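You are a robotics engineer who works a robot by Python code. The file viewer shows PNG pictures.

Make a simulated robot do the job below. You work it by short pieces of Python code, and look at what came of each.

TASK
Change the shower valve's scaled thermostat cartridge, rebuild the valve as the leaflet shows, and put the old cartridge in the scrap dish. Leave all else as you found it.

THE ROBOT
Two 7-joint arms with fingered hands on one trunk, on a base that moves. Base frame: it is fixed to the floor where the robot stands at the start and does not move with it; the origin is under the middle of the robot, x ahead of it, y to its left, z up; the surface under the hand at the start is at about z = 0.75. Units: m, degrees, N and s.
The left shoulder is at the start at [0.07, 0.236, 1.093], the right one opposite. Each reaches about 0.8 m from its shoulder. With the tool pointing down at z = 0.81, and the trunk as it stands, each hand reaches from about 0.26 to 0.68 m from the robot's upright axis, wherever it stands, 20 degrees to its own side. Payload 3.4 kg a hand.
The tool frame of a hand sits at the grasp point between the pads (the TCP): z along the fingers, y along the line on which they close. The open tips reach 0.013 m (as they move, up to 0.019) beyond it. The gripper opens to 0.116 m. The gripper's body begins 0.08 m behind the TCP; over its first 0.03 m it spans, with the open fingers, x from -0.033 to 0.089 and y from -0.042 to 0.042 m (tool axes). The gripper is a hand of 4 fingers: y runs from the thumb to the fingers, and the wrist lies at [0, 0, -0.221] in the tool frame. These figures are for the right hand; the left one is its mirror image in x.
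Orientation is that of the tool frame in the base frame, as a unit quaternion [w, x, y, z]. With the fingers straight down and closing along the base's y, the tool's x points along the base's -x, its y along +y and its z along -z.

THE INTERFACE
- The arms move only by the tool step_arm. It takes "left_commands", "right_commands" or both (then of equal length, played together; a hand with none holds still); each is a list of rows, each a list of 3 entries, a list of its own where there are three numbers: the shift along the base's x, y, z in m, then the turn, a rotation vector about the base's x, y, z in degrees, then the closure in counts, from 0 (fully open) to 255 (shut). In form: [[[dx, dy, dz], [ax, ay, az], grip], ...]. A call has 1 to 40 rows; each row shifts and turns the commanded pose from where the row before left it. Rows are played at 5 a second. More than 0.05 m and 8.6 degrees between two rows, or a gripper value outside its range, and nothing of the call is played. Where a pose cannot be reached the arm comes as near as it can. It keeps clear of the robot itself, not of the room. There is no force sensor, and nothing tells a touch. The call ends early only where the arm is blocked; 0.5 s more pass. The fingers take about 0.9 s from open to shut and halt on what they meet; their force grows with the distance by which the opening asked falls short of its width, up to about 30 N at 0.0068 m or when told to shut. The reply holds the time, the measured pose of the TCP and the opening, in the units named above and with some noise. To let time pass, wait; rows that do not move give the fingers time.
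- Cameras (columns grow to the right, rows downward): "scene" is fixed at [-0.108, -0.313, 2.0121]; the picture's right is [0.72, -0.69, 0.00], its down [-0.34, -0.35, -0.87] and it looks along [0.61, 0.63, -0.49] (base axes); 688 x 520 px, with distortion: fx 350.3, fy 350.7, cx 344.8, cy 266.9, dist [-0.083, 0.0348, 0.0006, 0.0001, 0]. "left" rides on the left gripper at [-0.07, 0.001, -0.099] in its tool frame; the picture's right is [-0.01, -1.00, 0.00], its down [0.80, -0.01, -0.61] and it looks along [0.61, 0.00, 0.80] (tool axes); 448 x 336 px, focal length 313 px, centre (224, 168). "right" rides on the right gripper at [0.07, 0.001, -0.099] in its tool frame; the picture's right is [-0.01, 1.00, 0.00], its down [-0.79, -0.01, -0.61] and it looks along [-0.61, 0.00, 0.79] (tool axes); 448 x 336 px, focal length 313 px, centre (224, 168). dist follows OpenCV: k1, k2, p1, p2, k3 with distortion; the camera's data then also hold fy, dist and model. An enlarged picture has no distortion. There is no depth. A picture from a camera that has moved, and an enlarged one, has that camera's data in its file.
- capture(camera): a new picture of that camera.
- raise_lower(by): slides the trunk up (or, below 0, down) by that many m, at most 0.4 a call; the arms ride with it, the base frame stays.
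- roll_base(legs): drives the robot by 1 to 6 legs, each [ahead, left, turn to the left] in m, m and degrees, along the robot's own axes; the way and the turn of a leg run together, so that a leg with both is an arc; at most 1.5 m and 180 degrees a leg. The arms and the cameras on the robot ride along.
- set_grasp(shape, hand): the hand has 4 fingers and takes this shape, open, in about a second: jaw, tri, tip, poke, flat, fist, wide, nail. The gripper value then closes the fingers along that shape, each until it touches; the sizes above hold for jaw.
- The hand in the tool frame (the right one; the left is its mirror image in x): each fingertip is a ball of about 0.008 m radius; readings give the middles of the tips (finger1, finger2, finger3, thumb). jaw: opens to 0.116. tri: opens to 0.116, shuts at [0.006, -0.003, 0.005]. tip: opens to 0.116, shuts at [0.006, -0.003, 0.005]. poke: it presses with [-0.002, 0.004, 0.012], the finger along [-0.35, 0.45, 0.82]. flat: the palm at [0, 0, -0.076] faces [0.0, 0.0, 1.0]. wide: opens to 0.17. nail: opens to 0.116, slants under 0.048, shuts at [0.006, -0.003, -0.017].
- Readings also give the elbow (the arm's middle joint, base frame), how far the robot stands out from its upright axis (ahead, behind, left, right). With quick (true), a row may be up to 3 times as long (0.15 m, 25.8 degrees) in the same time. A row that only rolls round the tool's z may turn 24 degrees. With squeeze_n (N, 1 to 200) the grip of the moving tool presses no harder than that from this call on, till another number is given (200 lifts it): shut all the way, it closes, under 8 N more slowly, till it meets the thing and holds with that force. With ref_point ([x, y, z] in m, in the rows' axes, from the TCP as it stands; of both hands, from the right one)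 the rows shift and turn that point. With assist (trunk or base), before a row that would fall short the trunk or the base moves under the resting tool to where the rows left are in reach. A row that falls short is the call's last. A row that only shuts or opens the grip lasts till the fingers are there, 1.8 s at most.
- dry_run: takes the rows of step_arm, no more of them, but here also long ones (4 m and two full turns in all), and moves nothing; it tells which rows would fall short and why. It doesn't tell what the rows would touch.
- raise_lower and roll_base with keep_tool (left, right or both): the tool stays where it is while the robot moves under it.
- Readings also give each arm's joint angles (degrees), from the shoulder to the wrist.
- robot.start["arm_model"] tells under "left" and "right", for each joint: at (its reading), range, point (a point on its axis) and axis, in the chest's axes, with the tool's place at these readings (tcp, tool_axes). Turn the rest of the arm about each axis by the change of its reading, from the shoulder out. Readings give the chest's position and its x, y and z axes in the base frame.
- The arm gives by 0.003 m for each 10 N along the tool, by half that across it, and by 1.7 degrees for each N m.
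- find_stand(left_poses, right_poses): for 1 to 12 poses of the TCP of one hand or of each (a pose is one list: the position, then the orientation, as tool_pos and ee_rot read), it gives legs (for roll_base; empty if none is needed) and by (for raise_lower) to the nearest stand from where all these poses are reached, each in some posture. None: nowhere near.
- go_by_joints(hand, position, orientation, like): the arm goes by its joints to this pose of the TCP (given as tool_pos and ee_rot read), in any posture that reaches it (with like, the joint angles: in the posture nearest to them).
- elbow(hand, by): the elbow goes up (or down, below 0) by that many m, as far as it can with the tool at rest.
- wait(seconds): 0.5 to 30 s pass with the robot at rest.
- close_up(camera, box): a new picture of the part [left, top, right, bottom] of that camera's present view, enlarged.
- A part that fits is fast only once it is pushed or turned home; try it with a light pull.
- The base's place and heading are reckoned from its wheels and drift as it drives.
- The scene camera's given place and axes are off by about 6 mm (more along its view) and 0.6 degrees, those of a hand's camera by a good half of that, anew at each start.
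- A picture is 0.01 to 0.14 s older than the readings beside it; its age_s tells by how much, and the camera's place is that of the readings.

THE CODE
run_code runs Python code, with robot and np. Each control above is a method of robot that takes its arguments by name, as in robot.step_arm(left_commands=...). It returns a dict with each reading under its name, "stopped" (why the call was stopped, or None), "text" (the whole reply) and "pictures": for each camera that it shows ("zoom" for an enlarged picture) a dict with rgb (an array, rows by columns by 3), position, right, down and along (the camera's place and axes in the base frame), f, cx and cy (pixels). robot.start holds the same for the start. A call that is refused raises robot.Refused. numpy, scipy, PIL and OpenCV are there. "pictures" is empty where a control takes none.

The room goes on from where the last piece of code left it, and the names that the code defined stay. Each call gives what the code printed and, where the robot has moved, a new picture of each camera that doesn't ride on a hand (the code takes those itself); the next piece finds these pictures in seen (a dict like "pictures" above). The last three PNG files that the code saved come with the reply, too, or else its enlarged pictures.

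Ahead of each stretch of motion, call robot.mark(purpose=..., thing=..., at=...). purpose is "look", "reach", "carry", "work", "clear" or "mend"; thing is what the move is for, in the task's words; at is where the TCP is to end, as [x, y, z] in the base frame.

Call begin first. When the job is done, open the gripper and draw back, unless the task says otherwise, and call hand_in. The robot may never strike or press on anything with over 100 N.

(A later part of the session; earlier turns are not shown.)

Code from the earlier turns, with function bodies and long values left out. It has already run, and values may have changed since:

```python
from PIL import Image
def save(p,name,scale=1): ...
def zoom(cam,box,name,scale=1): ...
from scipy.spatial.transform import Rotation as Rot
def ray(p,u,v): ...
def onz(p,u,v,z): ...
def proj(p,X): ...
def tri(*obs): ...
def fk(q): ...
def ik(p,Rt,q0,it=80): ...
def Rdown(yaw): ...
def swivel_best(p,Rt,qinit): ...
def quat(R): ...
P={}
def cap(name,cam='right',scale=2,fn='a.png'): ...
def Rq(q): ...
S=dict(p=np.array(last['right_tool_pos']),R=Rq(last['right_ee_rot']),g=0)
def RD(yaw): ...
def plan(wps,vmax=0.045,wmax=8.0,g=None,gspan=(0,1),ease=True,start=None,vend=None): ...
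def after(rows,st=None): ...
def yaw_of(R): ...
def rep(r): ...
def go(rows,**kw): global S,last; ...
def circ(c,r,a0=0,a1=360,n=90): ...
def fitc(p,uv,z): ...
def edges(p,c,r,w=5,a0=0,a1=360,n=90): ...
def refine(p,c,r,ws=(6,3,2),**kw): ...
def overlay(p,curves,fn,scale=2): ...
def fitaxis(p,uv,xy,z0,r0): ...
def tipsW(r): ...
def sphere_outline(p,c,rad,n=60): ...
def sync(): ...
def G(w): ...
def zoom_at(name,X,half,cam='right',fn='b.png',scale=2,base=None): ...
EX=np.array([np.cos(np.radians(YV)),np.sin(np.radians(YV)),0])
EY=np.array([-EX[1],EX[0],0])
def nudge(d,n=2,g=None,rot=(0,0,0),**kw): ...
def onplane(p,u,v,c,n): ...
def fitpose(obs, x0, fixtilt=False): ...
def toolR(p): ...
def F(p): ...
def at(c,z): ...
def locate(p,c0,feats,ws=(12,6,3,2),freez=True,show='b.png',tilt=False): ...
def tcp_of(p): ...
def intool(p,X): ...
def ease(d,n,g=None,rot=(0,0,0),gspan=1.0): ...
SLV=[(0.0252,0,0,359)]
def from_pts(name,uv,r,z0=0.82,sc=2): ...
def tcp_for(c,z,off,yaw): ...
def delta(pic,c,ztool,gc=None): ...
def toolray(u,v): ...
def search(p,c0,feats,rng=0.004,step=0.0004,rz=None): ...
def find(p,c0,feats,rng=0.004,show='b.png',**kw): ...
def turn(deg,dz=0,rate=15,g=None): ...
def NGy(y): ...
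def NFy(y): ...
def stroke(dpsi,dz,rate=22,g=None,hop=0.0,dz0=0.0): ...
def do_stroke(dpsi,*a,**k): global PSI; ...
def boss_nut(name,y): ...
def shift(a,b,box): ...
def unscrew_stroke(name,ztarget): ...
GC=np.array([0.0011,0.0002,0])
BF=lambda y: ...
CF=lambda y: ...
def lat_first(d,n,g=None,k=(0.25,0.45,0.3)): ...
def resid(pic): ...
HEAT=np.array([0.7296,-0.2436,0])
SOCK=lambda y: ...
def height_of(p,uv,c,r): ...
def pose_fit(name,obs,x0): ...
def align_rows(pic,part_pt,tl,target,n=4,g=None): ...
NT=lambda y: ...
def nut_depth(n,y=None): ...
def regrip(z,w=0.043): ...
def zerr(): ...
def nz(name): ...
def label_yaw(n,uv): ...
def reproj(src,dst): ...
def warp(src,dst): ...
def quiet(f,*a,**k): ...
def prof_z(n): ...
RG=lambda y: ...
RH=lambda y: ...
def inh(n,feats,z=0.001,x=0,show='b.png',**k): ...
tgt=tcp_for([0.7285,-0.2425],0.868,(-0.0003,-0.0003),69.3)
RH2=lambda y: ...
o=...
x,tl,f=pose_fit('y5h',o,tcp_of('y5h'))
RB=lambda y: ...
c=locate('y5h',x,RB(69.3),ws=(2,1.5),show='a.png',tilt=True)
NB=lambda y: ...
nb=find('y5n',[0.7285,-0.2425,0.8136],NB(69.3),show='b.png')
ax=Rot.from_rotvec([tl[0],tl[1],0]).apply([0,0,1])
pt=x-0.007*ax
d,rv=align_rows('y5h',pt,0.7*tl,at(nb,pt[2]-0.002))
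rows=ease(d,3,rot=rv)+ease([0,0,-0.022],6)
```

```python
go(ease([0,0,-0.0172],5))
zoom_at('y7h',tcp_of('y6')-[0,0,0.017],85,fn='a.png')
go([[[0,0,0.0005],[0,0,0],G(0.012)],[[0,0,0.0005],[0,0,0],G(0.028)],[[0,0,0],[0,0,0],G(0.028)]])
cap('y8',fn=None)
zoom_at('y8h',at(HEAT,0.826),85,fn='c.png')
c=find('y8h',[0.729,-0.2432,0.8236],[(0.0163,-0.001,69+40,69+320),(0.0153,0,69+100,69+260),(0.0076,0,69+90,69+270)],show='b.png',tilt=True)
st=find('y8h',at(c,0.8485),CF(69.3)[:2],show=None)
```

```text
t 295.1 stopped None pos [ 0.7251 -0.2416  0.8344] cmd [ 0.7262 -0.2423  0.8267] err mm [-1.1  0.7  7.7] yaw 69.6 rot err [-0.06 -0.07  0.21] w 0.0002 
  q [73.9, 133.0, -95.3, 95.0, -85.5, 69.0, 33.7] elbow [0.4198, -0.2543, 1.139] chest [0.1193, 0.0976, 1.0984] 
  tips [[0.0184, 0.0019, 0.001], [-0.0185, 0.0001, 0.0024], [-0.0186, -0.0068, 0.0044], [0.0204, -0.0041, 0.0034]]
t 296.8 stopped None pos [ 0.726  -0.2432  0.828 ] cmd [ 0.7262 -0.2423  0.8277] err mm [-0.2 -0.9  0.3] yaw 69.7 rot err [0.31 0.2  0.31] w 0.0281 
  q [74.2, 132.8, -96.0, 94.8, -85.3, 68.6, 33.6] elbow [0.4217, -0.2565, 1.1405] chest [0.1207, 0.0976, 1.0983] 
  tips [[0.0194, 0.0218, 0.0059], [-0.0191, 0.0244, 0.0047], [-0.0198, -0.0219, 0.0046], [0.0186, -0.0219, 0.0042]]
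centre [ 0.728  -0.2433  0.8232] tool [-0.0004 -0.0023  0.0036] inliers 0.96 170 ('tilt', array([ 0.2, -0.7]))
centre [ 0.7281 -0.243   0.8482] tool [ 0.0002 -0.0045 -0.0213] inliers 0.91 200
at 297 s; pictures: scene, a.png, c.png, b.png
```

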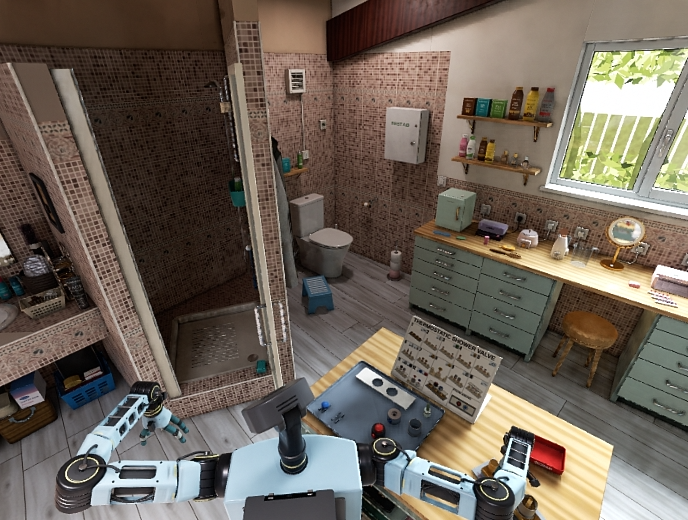

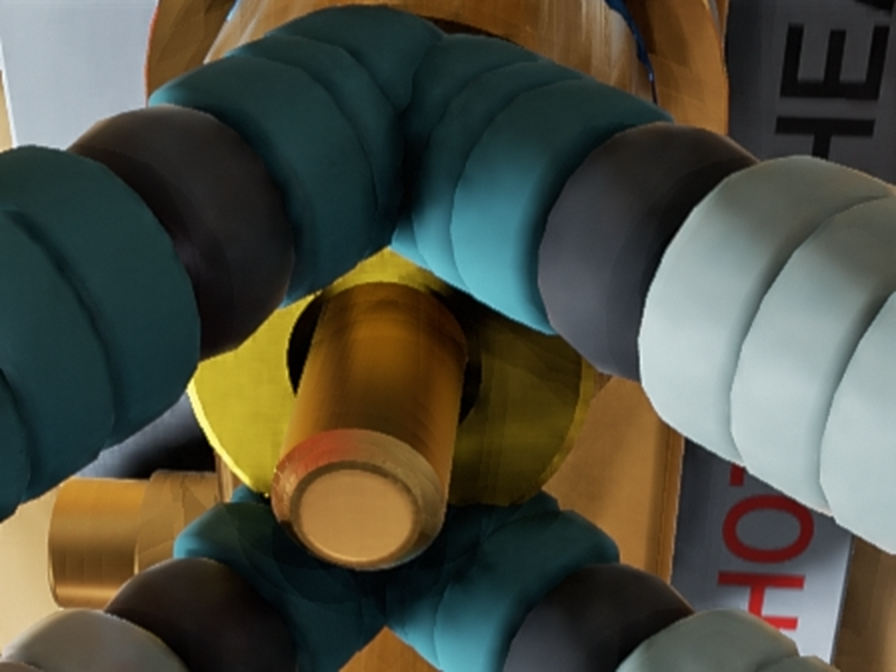

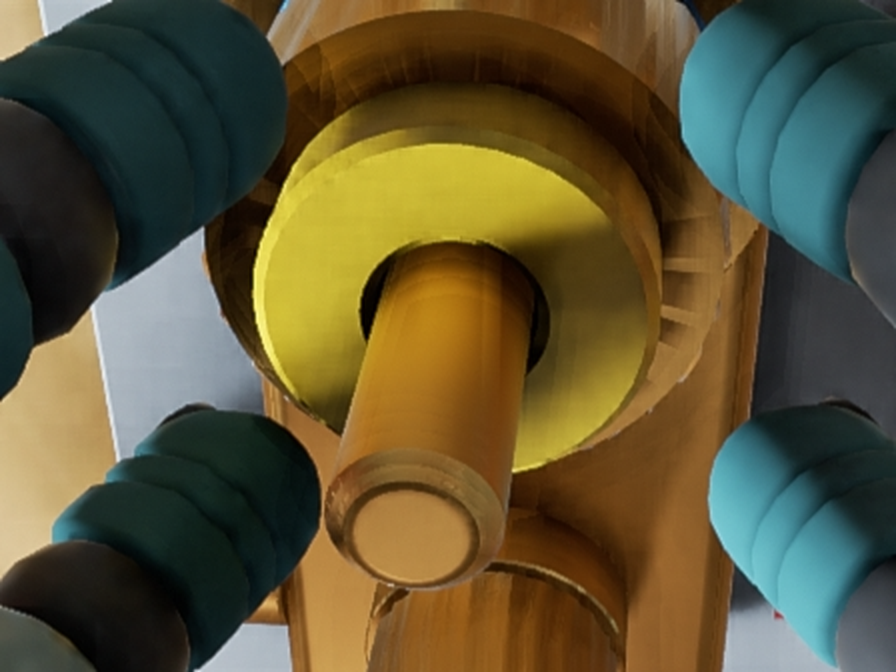

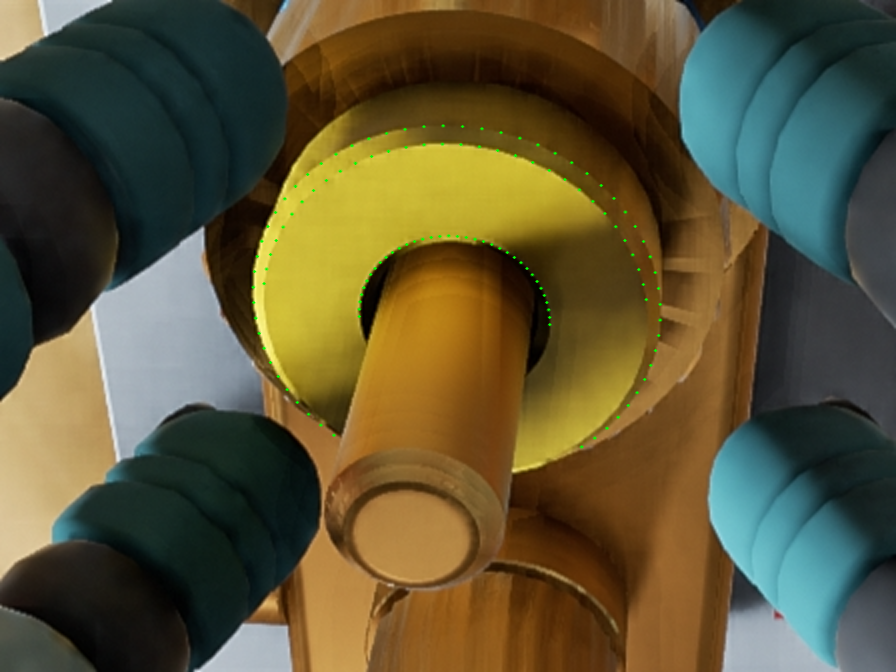

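```python
robot.mark(purpose='clear',thing='yellow stop ring',at=[0.7262,-0.2423,0.875])
slv=np.array([0.6984,0.1235,0.802])
tgt=tcp_for(slv,0.827,GC,93.8)
robot.mark(purpose='reach',thing='sleeve',at=list(map(float,tcp_for(slv,0.796,GC,93.8))))
rows=plan([(S['p']+[0.001,0,0.045],RD(69.3)),(np.array([0.72,-0.16,0.89]),RD(74)),(at(tgt,0.865)+[0.002,-0.04,0],RD(92)),(tgt,RD(93.8))],g=G(0.058),gspan=(0.3,0.8))
print(len(rows)); go(rows)
cap('z1',fn='a.png'); print(SLV)
zoom_at('z1h',slv,85,fn=None)
c=find('z1h',slv,SLV,show='b.png')
print(resid('z1'))
```

```text
12
t 300.1 stopped None pos [0.6981 0.125  0.8273] cmd [0.6985 0.1246 0.827 ] err mm [-0.4  0.4  0.3] yaw 93.7 rot err [ 0.23  0.25 -0.07] w 0.058 
  q [63.9, 92.1, -73.5, 111.5, -92.4, 80.6, 67.4] elbow [0.5767, -0.1503, 1.0975] chest [0.1209, 0.0987, 1.0996] 
  tips [[0.0192, 0.0358, 0.0049], [-0.0192, 0.0369, 0.0051], [-0.0191, -0.0372, 0.0056], [0.0188, -0.0374, 0.0055]]
[(0.0252, 0, 0, 359)]
centre [0.6991 0.1221 0.7991] tool [ 0.0014 -0.0012  0.0265] inliers 0.98 115 
[-0.0005 -0.0004 -0.0005]
at 300 s; pictures: scene, a.png, b.png
```

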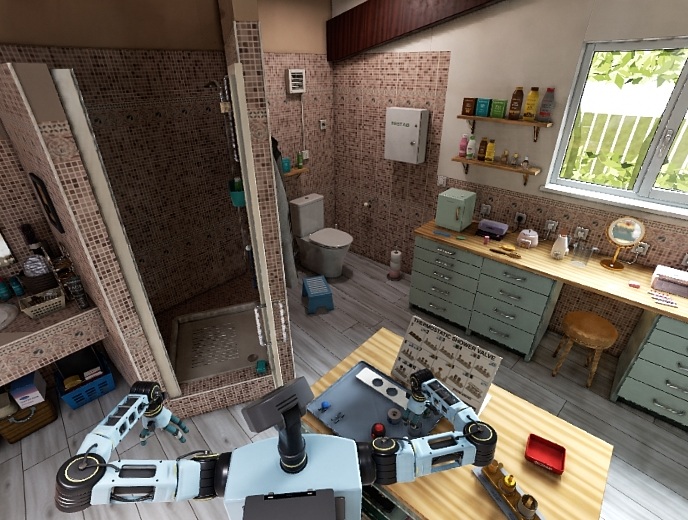

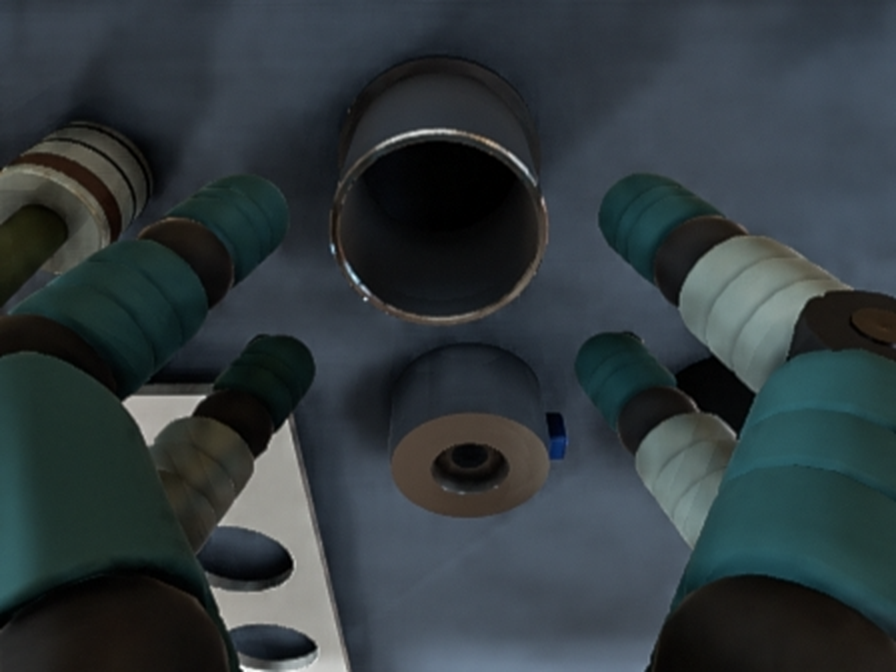

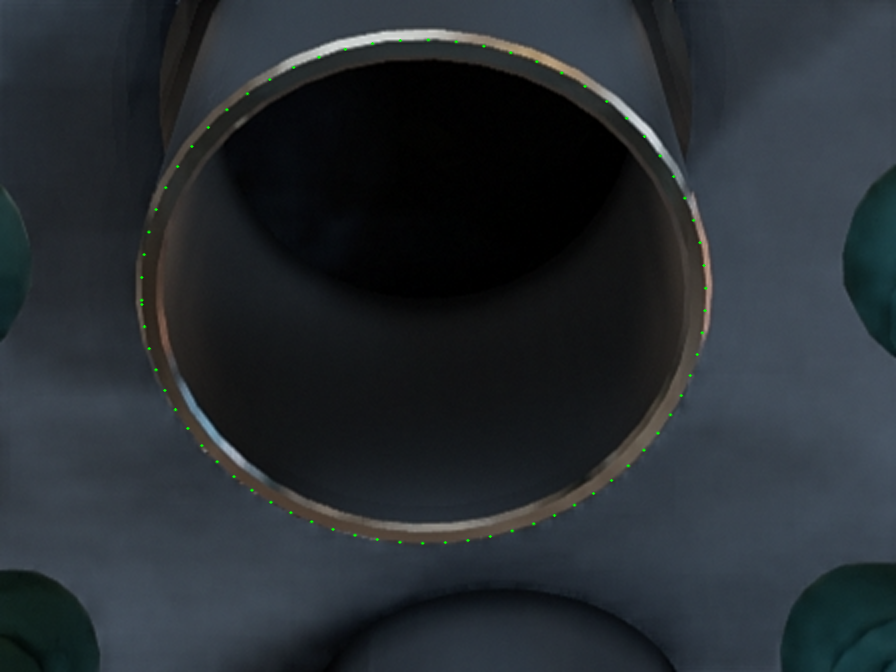

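```python
c=locate('z1h',c,[(0.0247,0,0,359)],ws=(2,1.5),show=None)
d=delta('z1h',c,-0.0065,gc=(0.0006,0.0002)); print(d)
go(lat_first(d,6,g=G(0.05))+[[[0,0,0],[0,0,0],G(0.0315)]],squeeze_n=20)
cap('z2',fn='a.png')
zoom_at('z2h',tcp_of('z2'),105,fn=None)
SLG=lambda y:[(0.0247,0,y+55,y+125),(0.0247,0,y+150,y+210),(0.0247,0,y-125,y-55),(0.0247,0,y-25,y+25)]
c=inh('z2h',SLG(93.8),z=-0.0065)
```

```text
centre [0.6991 0.1219 0.8   ] tool [ 0.0016 -0.0012  0.0256] inliers 0.86 22 
[ 0.0013 -0.0008 -0.0321]
t 303.1 stopped None pos [0.7003 0.1238 0.7963] cmd [0.6998 0.1238 0.7949] err mm [0.5 0.  1.4] yaw 93.7 rot err [ 0.23  0.25 -0.07] w 0.0346 
  q [61.0, 90.9, -75.7, 109.9, -94.4, 75.8, 67.2] elbow [0.5793, -0.1468, 1.0949] chest [0.1209, 0.0987, 1.0996] 
  tips [[0.0192, 0.0239, 0.0043], [-0.0184, 0.0242, 0.0038], [-0.019, -0.0242, 0.0047], [0.0189, -0.023, 0.0027]]
centre [0.6993 0.122  0.8037] tool [ 0.0015  0.0004 -0.0089] inliers 0.93 68
at 303 s; pictures: scene, a.png, b.png
```

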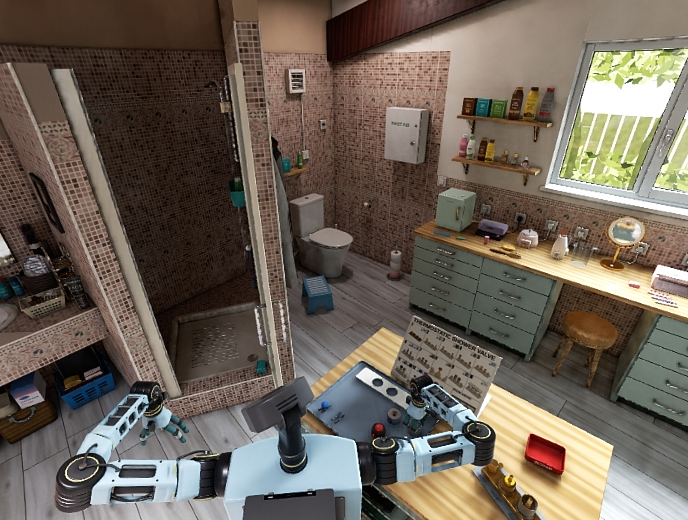

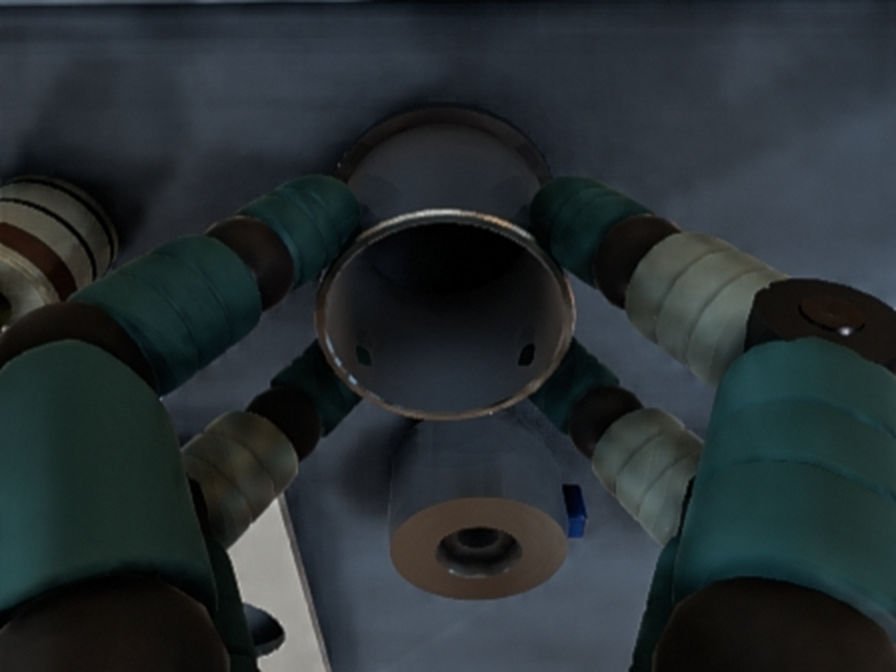

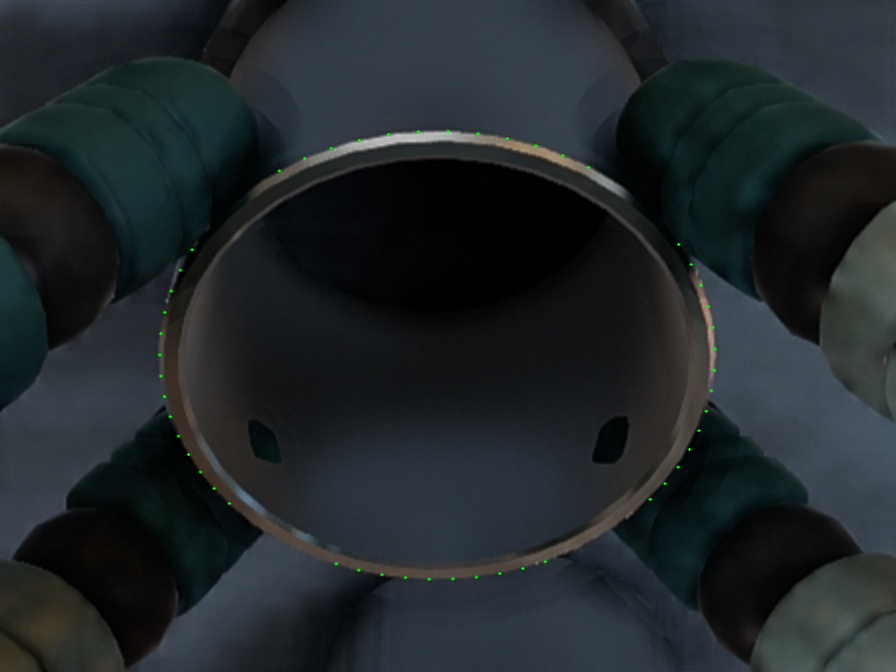

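```python
robot.mark(purpose='carry',thing='sleeve',at=[0.7285,-0.2425,0.8248])
tgt=tcp_for([0.7283,-0.2428],0.866,(0.0004,0.0004),69.3)
rows=plan([(S['p']+[0,-0.002,0.04],S['R']),(np.array([0.71,0.0,0.895]),RD(85)),(at(tgt,0.912)+[-0.004,0.04,0],RD(70)),(at(tgt,0.897),RD(69.3)),(tgt,RD(69.3))],vmax=0.04)
print(len(rows)); go(rows)
cap('z3',fn='a.png')
zoom_at('z3h',tcp_of('z3')-[0,0,0.025],130,fn=None)
SLT=lambda y:[(0.0252,-0.0005,y+55,y+125),(0.0252,-0.0005,y+150,y+210),(0.0252,-0.0005,y-125,y-55),(0.0247,0,y-25,y+25),(0.0285,-0.0450,y+130,y+230)]
c=inh('z3h',SLT(69.3),z=-0.007,tilt=True)
zoom_at('z3n',at(HEAT,0.80),60,fn='c.png')
print(resid('z3'))
```

```text
14
t 306.6 stopped None pos [ 0.728  -0.2448  0.867 ] cmd [ 0.7288 -0.2426  0.866 ] err mm [-0.8 -2.2  1. ] yaw 69.2 rot err [ 0.03  0.16 -0.08] w 0.0341 
  q [74.3, 131.3, -89.0, 88.0, -79.1, 79.8, 27.9] elbow [0.4279, -0.2545, 1.14] chest [0.1203, 0.0983, 1.0941] 
  tips [[0.0191, 0.023, 0.0042], [-0.0193, 0.0229, 0.0041], [-0.019, -0.0242, 0.0047], [0.0194, -0.0237, 0.0038]]
centre [ 0.7285 -0.244   0.8709] tool [-0.0012 -0.0001 -0.0065] inliers 0.98 82 ('tilt', array([-1. , -0.1]))
[-0.0008 -0.0024 -0.0003]
at 307 s; pictures: scene, a.png, b.png, c.png
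```

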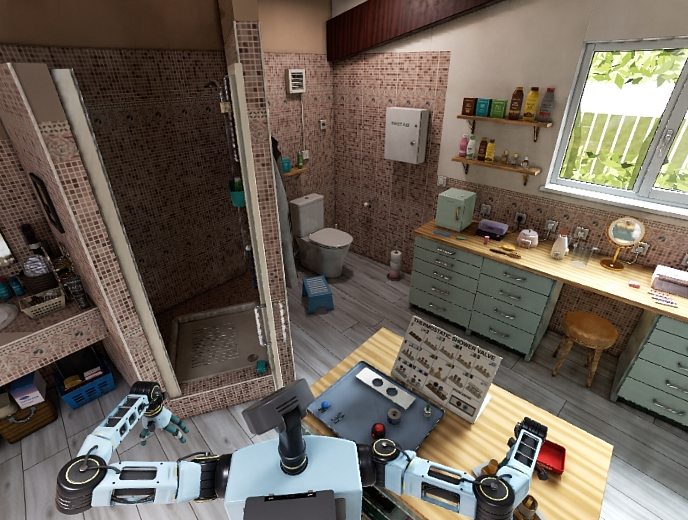

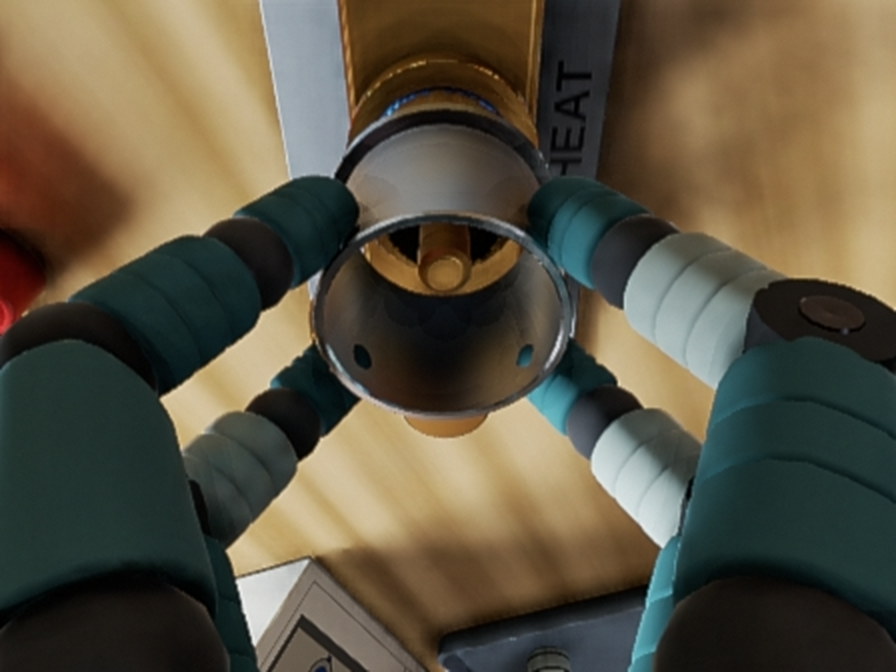

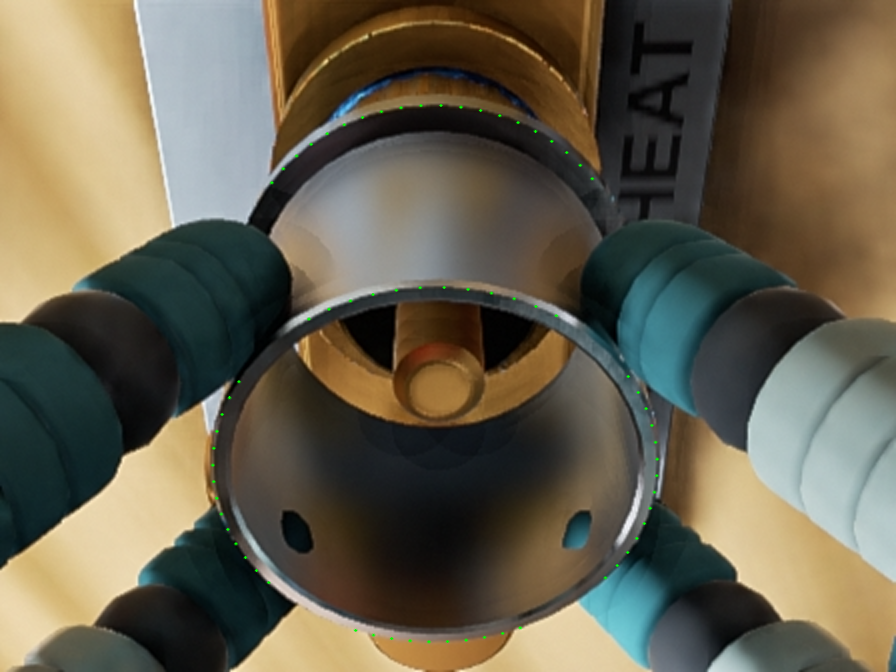

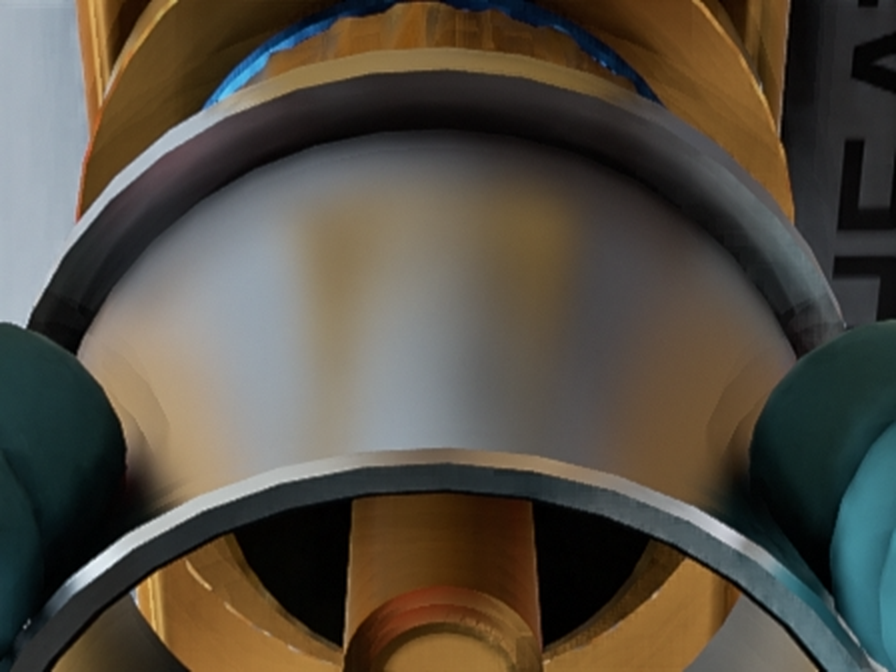

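```python
y=69.3
st=find('z3h',[0.7285,-0.2435,0.8485],CF(y)[:2],show='a.png')
BO=[(0.0296,0,y+105,y+255),(0.0225,0.0025,y+140,y+220)]
b=locate('z3h',np.array([0.7285,-0.2435,0.7835]),BO,ws=(6,3,2),freez=False,show='b.png')
fl=locate('z3n',c-[0,0,0.0455],[(0.0285,0,y+150,y+210),(0.0285,0.003,y+125,y+235)],ws=(10,4,2),freez=False,show='c.png')
for nm,v in [('stem',st),('boss',b),('flange',fl),('top',c)]: print(nm,np.round(1000*np.array([(v-b)@EX,(v-b)@EY]),2),v[2])
```

```text
centre [ 0.7287 -0.2425  0.8452] tool [-0.0027  0.0002  0.0192] inliers 0.89 171 
centre [ 0.7285 -0.2435  0.7835] tool [-0.0017 -0.0002  0.0809] inliers 0.68 53 
centre [ 0.7292 -0.2446  0.8254] tool [-0.0009 -0.0011  0.039 ] inliers 0.5 26 
stem [1.05 0.19] 0.8451702987619784
boss [0. 0.] 0.7835
flange [-0.8  -1.09] 0.8253812140823971
top [-0.42 -0.2 ] 0.870881214082397
at 307 s; pictures: a.png, b.png, c.png
```

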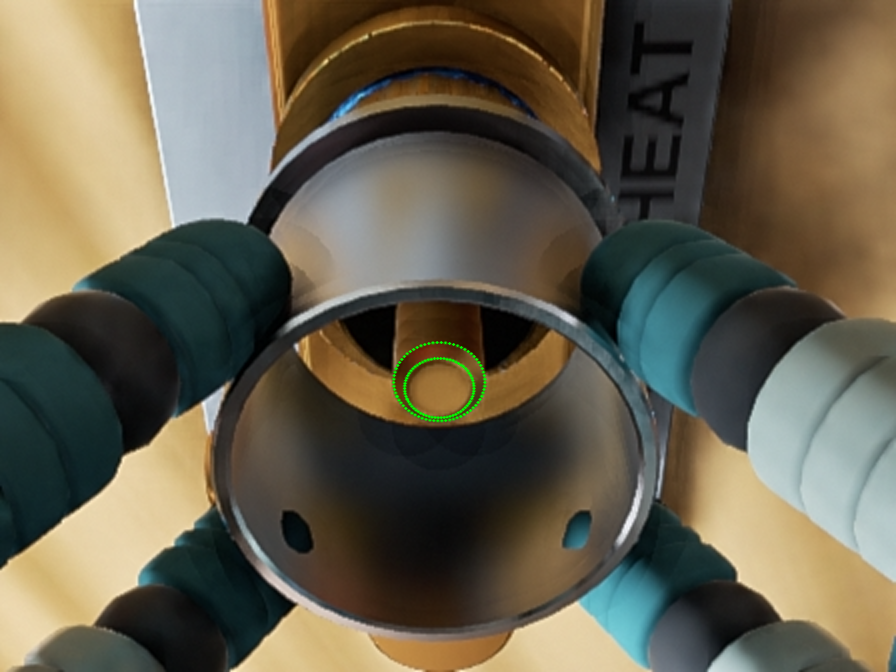

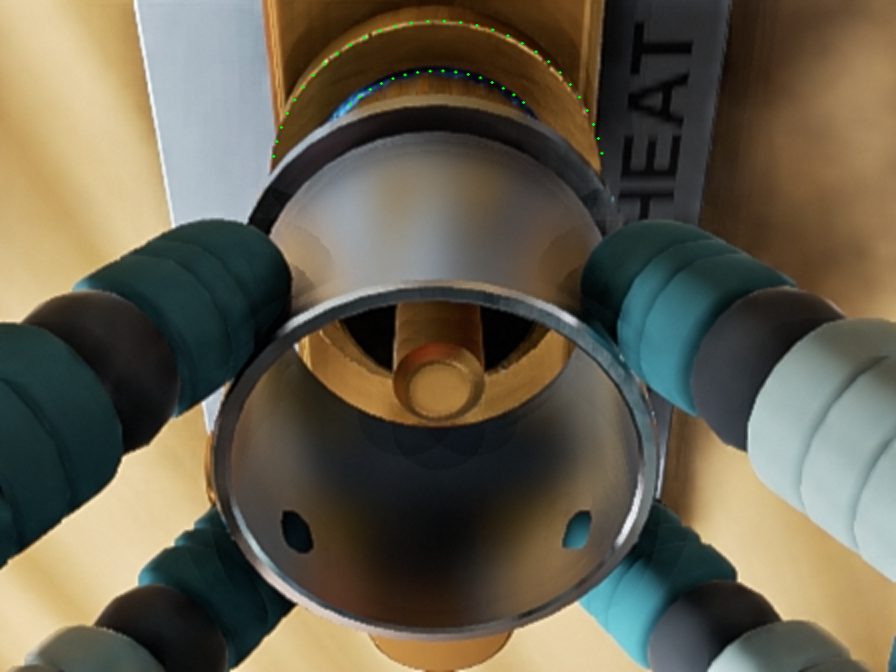

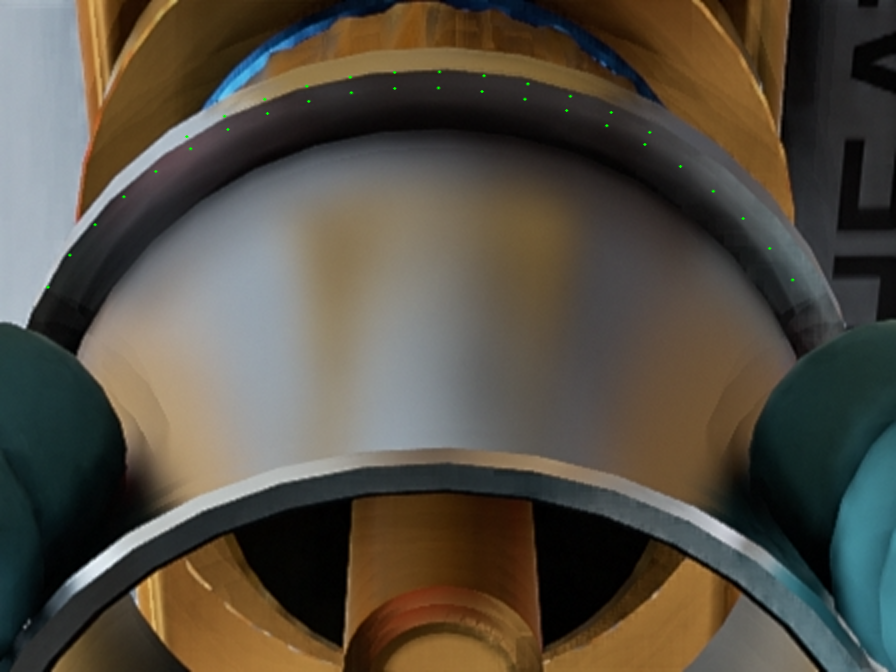

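```python
SLO=lambda y:[(0.0252,-0.0005,y+55,y+125),(0.0252,-0.0005,y+150,y+210),(0.0252,-0.0005,y-125,y-55),(0.0247,0,y-25,y+25)]
c2=inh('z2',SLO(93.8),z=-0.007,show=None); c3=inh('z3',SLO(69.3),z=-0.007,show=None)
im=np.hstack([np.clip(P['z2']['rgb'][40:130,150:295]*2.2,0,255),P['z3']['rgb'][40:130,150:295]]).astype(np.uint8)
Image.fromarray(im).resize((290*6,90*6),Image.BICUBIC).save('a.png')
for n in ['s3h','s4h','s5h','s3','s5']:
    print(n,tcp_of(n))
Image.fromarray(np.hstack([P['s3']['rgb'],P['s5']['rgb']]).astype(np.uint8)).resize((1792,672),Image.LANCZOS).save('b.png')
```

```text
centre [0.6982 0.1259 0.7998] tool [-0.0024  0.0013 -0.005 ] inliers 0.86 56 
centre [ 0.7287 -0.2436  0.8705] tool [-0.0016 -0.0001 -0.0061] inliers 0.95 61 
s3h [ 0.7279 -0.2415  0.8251]
s4h [ 0.7277 -0.241   0.8246]
s5h [ 0.729  -0.2399  0.8541]
s3 [ 0.7279 -0.2415  0.8251]
s5 [ 0.729  -0.2399  0.8541]
at 307 s; pictures: a.png, b.png
```

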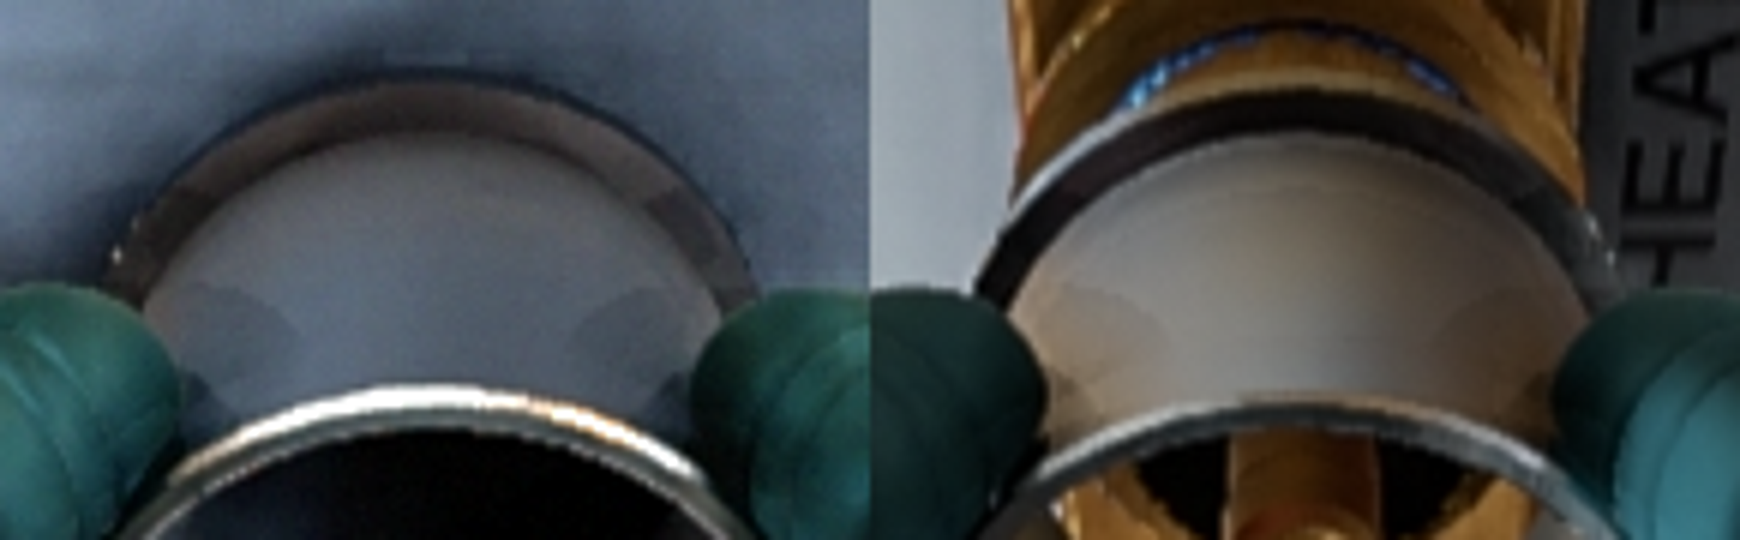

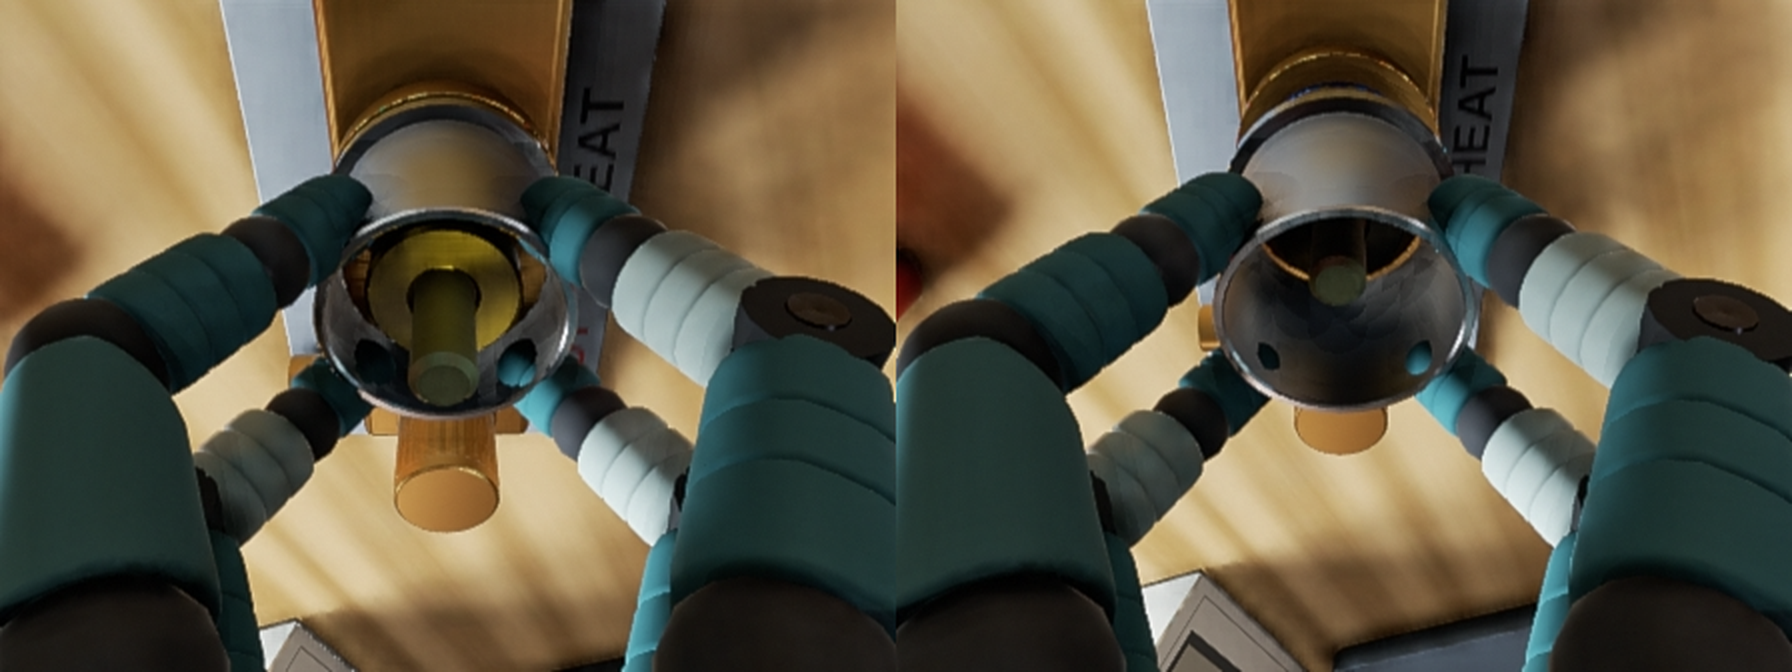

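```python
go(lat_first(np.array([0,-0.0004,-0.019]),5))
cap('z4',fn='a.png'); r4=resid('z4'); print(r4)
zoom_at('z4h',tcp_of('z4')-[0,0,0.02],130,fn=None)
c=inh('z4h',SLO(69.3),z=-0.0065,show=None)
if r4[2]<0.002:
    go(ease([0,0,-(c[2]-0.8318)],5))
    cap('z5',fn='b.png'); print(resid('z5'))
    zoom_at('z5h',tcp_of('z5')-[0,0,0.02],130,fn=None)
    c=inh('z5h',SLO(69.3),z=-0.0065,show='c.png')
```

```text
t 308.8 stopped None pos [ 0.7281 -0.2436  0.8478] cmd [ 0.7288 -0.243   0.847 ] err mm [-0.7 -0.6  0.8] yaw 69.2 rot err [ 0.03  0.16 -0.08] w 0.0341 
  q [74.7, 130.6, -92.0, 88.0, -79.3, 76.9, 28.0] elbow [0.431, -0.2552, 1.1343] chest [0.1204, 0.0983, 1.0941] 
  tips [[0.0191, 0.023, 0.0042], [-0.0193, 0.0229, 0.0041], [-0.019, -0.0242, 0.0047], [0.0194, -0.0237, 0.0038]]
[-0.0008 -0.0007  0.0003]
centre [ 0.7286 -0.2424  0.853 ] tool [-0.0015 -0.     -0.0061] inliers 0.94 65 
t 310.3 stopped None pos [ 0.7299 -0.243   0.8274] cmd [ 0.7288 -0.243   0.8258] err mm [ 1.1 -0.   1.6] yaw 69.2 rot err [ 0.03  0.16 -0.08] w 0.0341 
  q [75.1, 129.5, -95.7, 87.4, -79.3, 73.6, 28.0] elbow [0.435, -0.2536, 1.1278] chest [0.1204, 0.0982, 1.0941] 
  tips [[0.0191, 0.023, 0.0042], [-0.0193, 0.0229, 0.0041], [-0.019, -0.0242, 0.0047], [0.0194, -0.0237, 0.0038]]
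[ 0.     -0.0007  0.0009]
centre [ 0.7284 -0.243   0.8322] tool [-0.0015 -0.     -0.0062] inliers 0.91 70
at 310 s; pictures: scene, a.png, b.png, c.png
```

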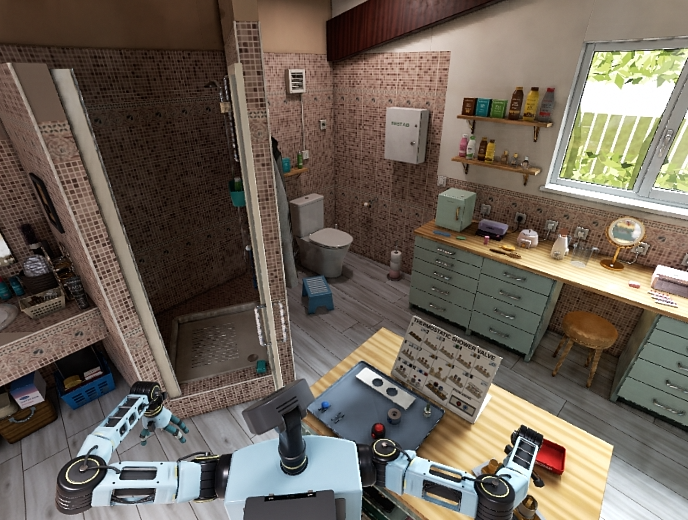

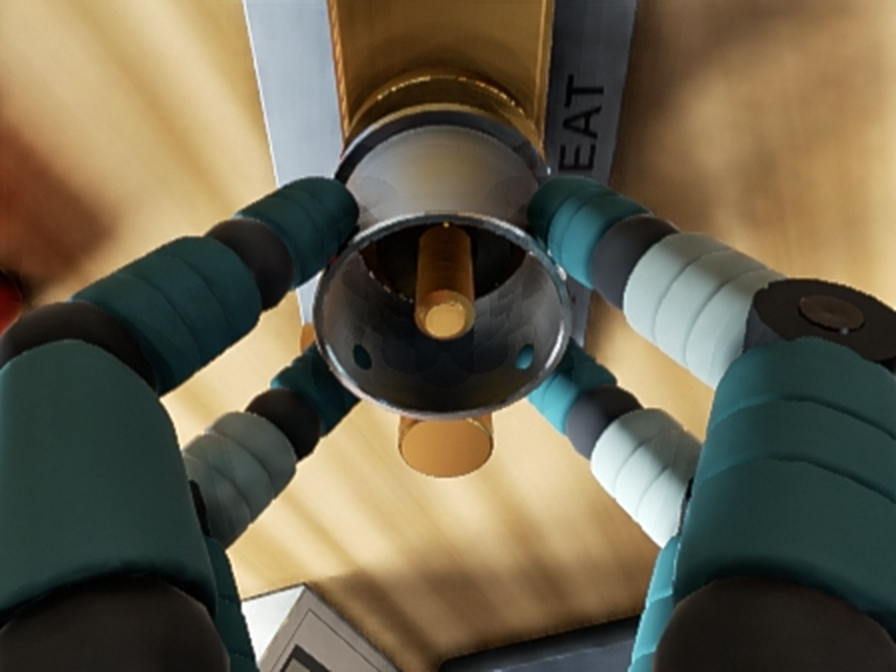

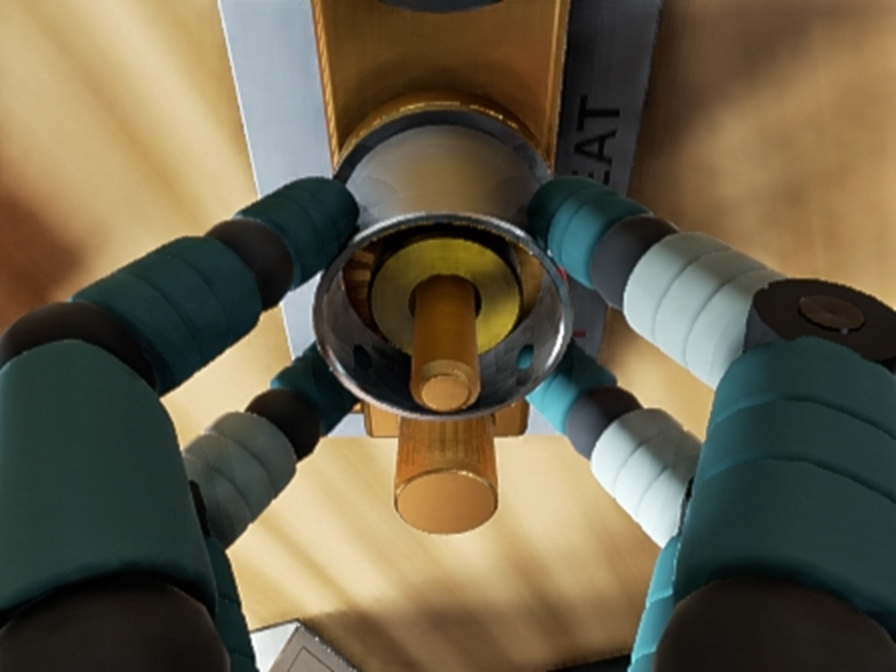

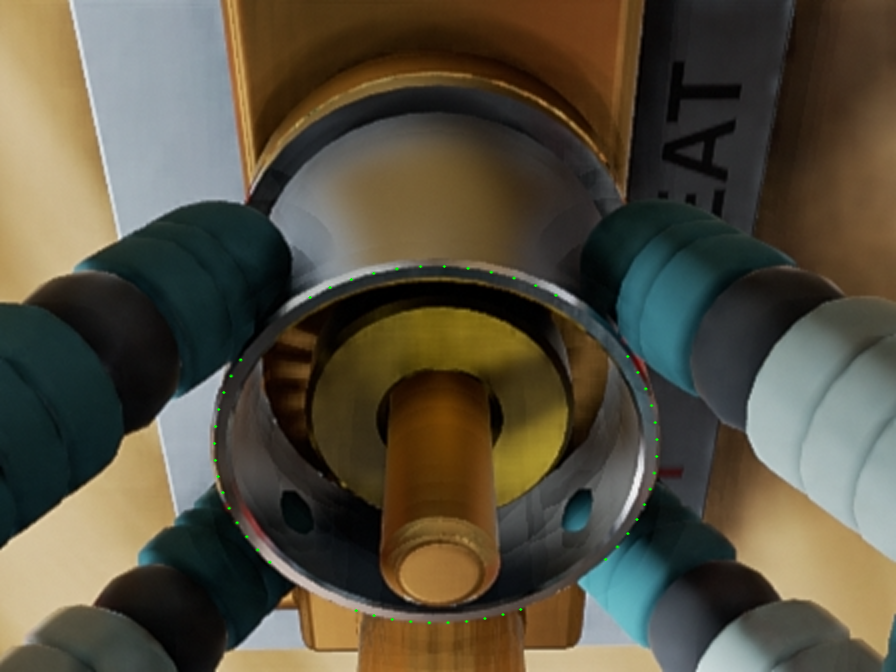

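```python
go(ease(np.array([0,0,-0.0016])+0.0003*EY-0.0003*EX,2))
cap('z6',fn=None); print(resid('z6')); print(shift('z5','z6',[285,40,320,90]), shift('z5','z6',[180,100,270,130]))
robot.mark(purpose='clear',thing='sleeve',at=[0.7285,-0.243,0.89])
go([[[0,0,0],[0,0,0],G(0.056)]])
zoom_at('z7h',at(HEAT,0.815),130,fn=None)
c=find('z7h',[0.7285,-0.243,0.8315],SLO(69.3),show='a.png')
st=find('z7h',[0.7285,-0.243,0.8485],CF(69.3)[:2],show=None)
print(st-c)
for n in ['s2h','s4h']:
    c=find(n,[0.7285,-0.242,0.8315],SLO(69.3),show='b.png' if n=='s2h' else None)
    st=find(n,[0.7285,-0.242,0.8485],CF(69.3)[:2],show=None); print(n,st-c)
```

```text
t 310.9 stopped None pos [ 0.728  -0.2426  0.826 ] cmd [ 0.7284 -0.2431  0.8242] err mm [-0.4  0.5  1.8] yaw 69.2 rot err [ 0.03  0.16 -0.08] w 0.0341 
  q [75.1, 129.6, -95.8, 87.5, -79.4, 73.4, 28.0] elbow [0.435, -0.2536, 1.1278] chest [0.1205, 0.0984, 1.0941] 
  tips [[0.0191, 0.023, 0.0042], [-0.0193, 0.0229, 0.0041], [-0.019, -0.0242, 0.0047], [0.0194, -0.0237, 0.0038]]
[-0.001  -0.0003  0.0011]
(array([-0.47,  0.41]), 0.988) (array([-0.31,  0.22]), 0.986)
t 312.2 stopped None pos [ 0.7288 -0.2432  0.8254] cmd [ 0.7284 -0.2431  0.8242] err mm [ 0.4 -0.1  1.2] yaw 69.2 rot err [ 0.03  0.16 -0.08] w 0.0563 
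  q [75.2, 129.4, -96.0, 87.4, -79.3, 73.3, 28.0] elbow [0.4354, -0.2536, 1.1312] chest [0.1204, 0.0983, 1.0941] 
  tips [[0.0187, 0.0362, 0.0043], [-0.0191, 0.0368, 0.0045], [-0.0192, -0.0374, 0.0046], [0.0177, -0.0363, 0.0051]]
centre [ 0.7282 -0.2426  0.8319] tool [-0.0012 -0.0001 -0.0081] inliers 0.85 60 
centre [ 0.7278 -0.2428  0.8488] tool [-0.0009  0.0002 -0.025 ] inliers 0.83 149 
[-0.0004 -0.0002  0.0169]
centre [ 0.7267 -0.244   0.8321] tool [0.0006 0.0013 0.0331] inliers 0.92 61 
centre [ 0.7276 -0.2435  0.8475] tool [-0.      0.0006  0.0176] inliers 0.98 219 
s2h [0.0009 0.0004 0.0154]
centre [ 0.7276 -0.2408  0.8314] tool [-0.0001  0.0002 -0.0069] inliers 0.78 54 
centre [ 0.7272 -0.2427  0.849 ] tool [ 0.0019 -0.0001 -0.0244] inliers 0.96 212 
s4h [-0.0004 -0.0019  0.0176]
at 312 s; pictures: scene, a.png, b.png
```

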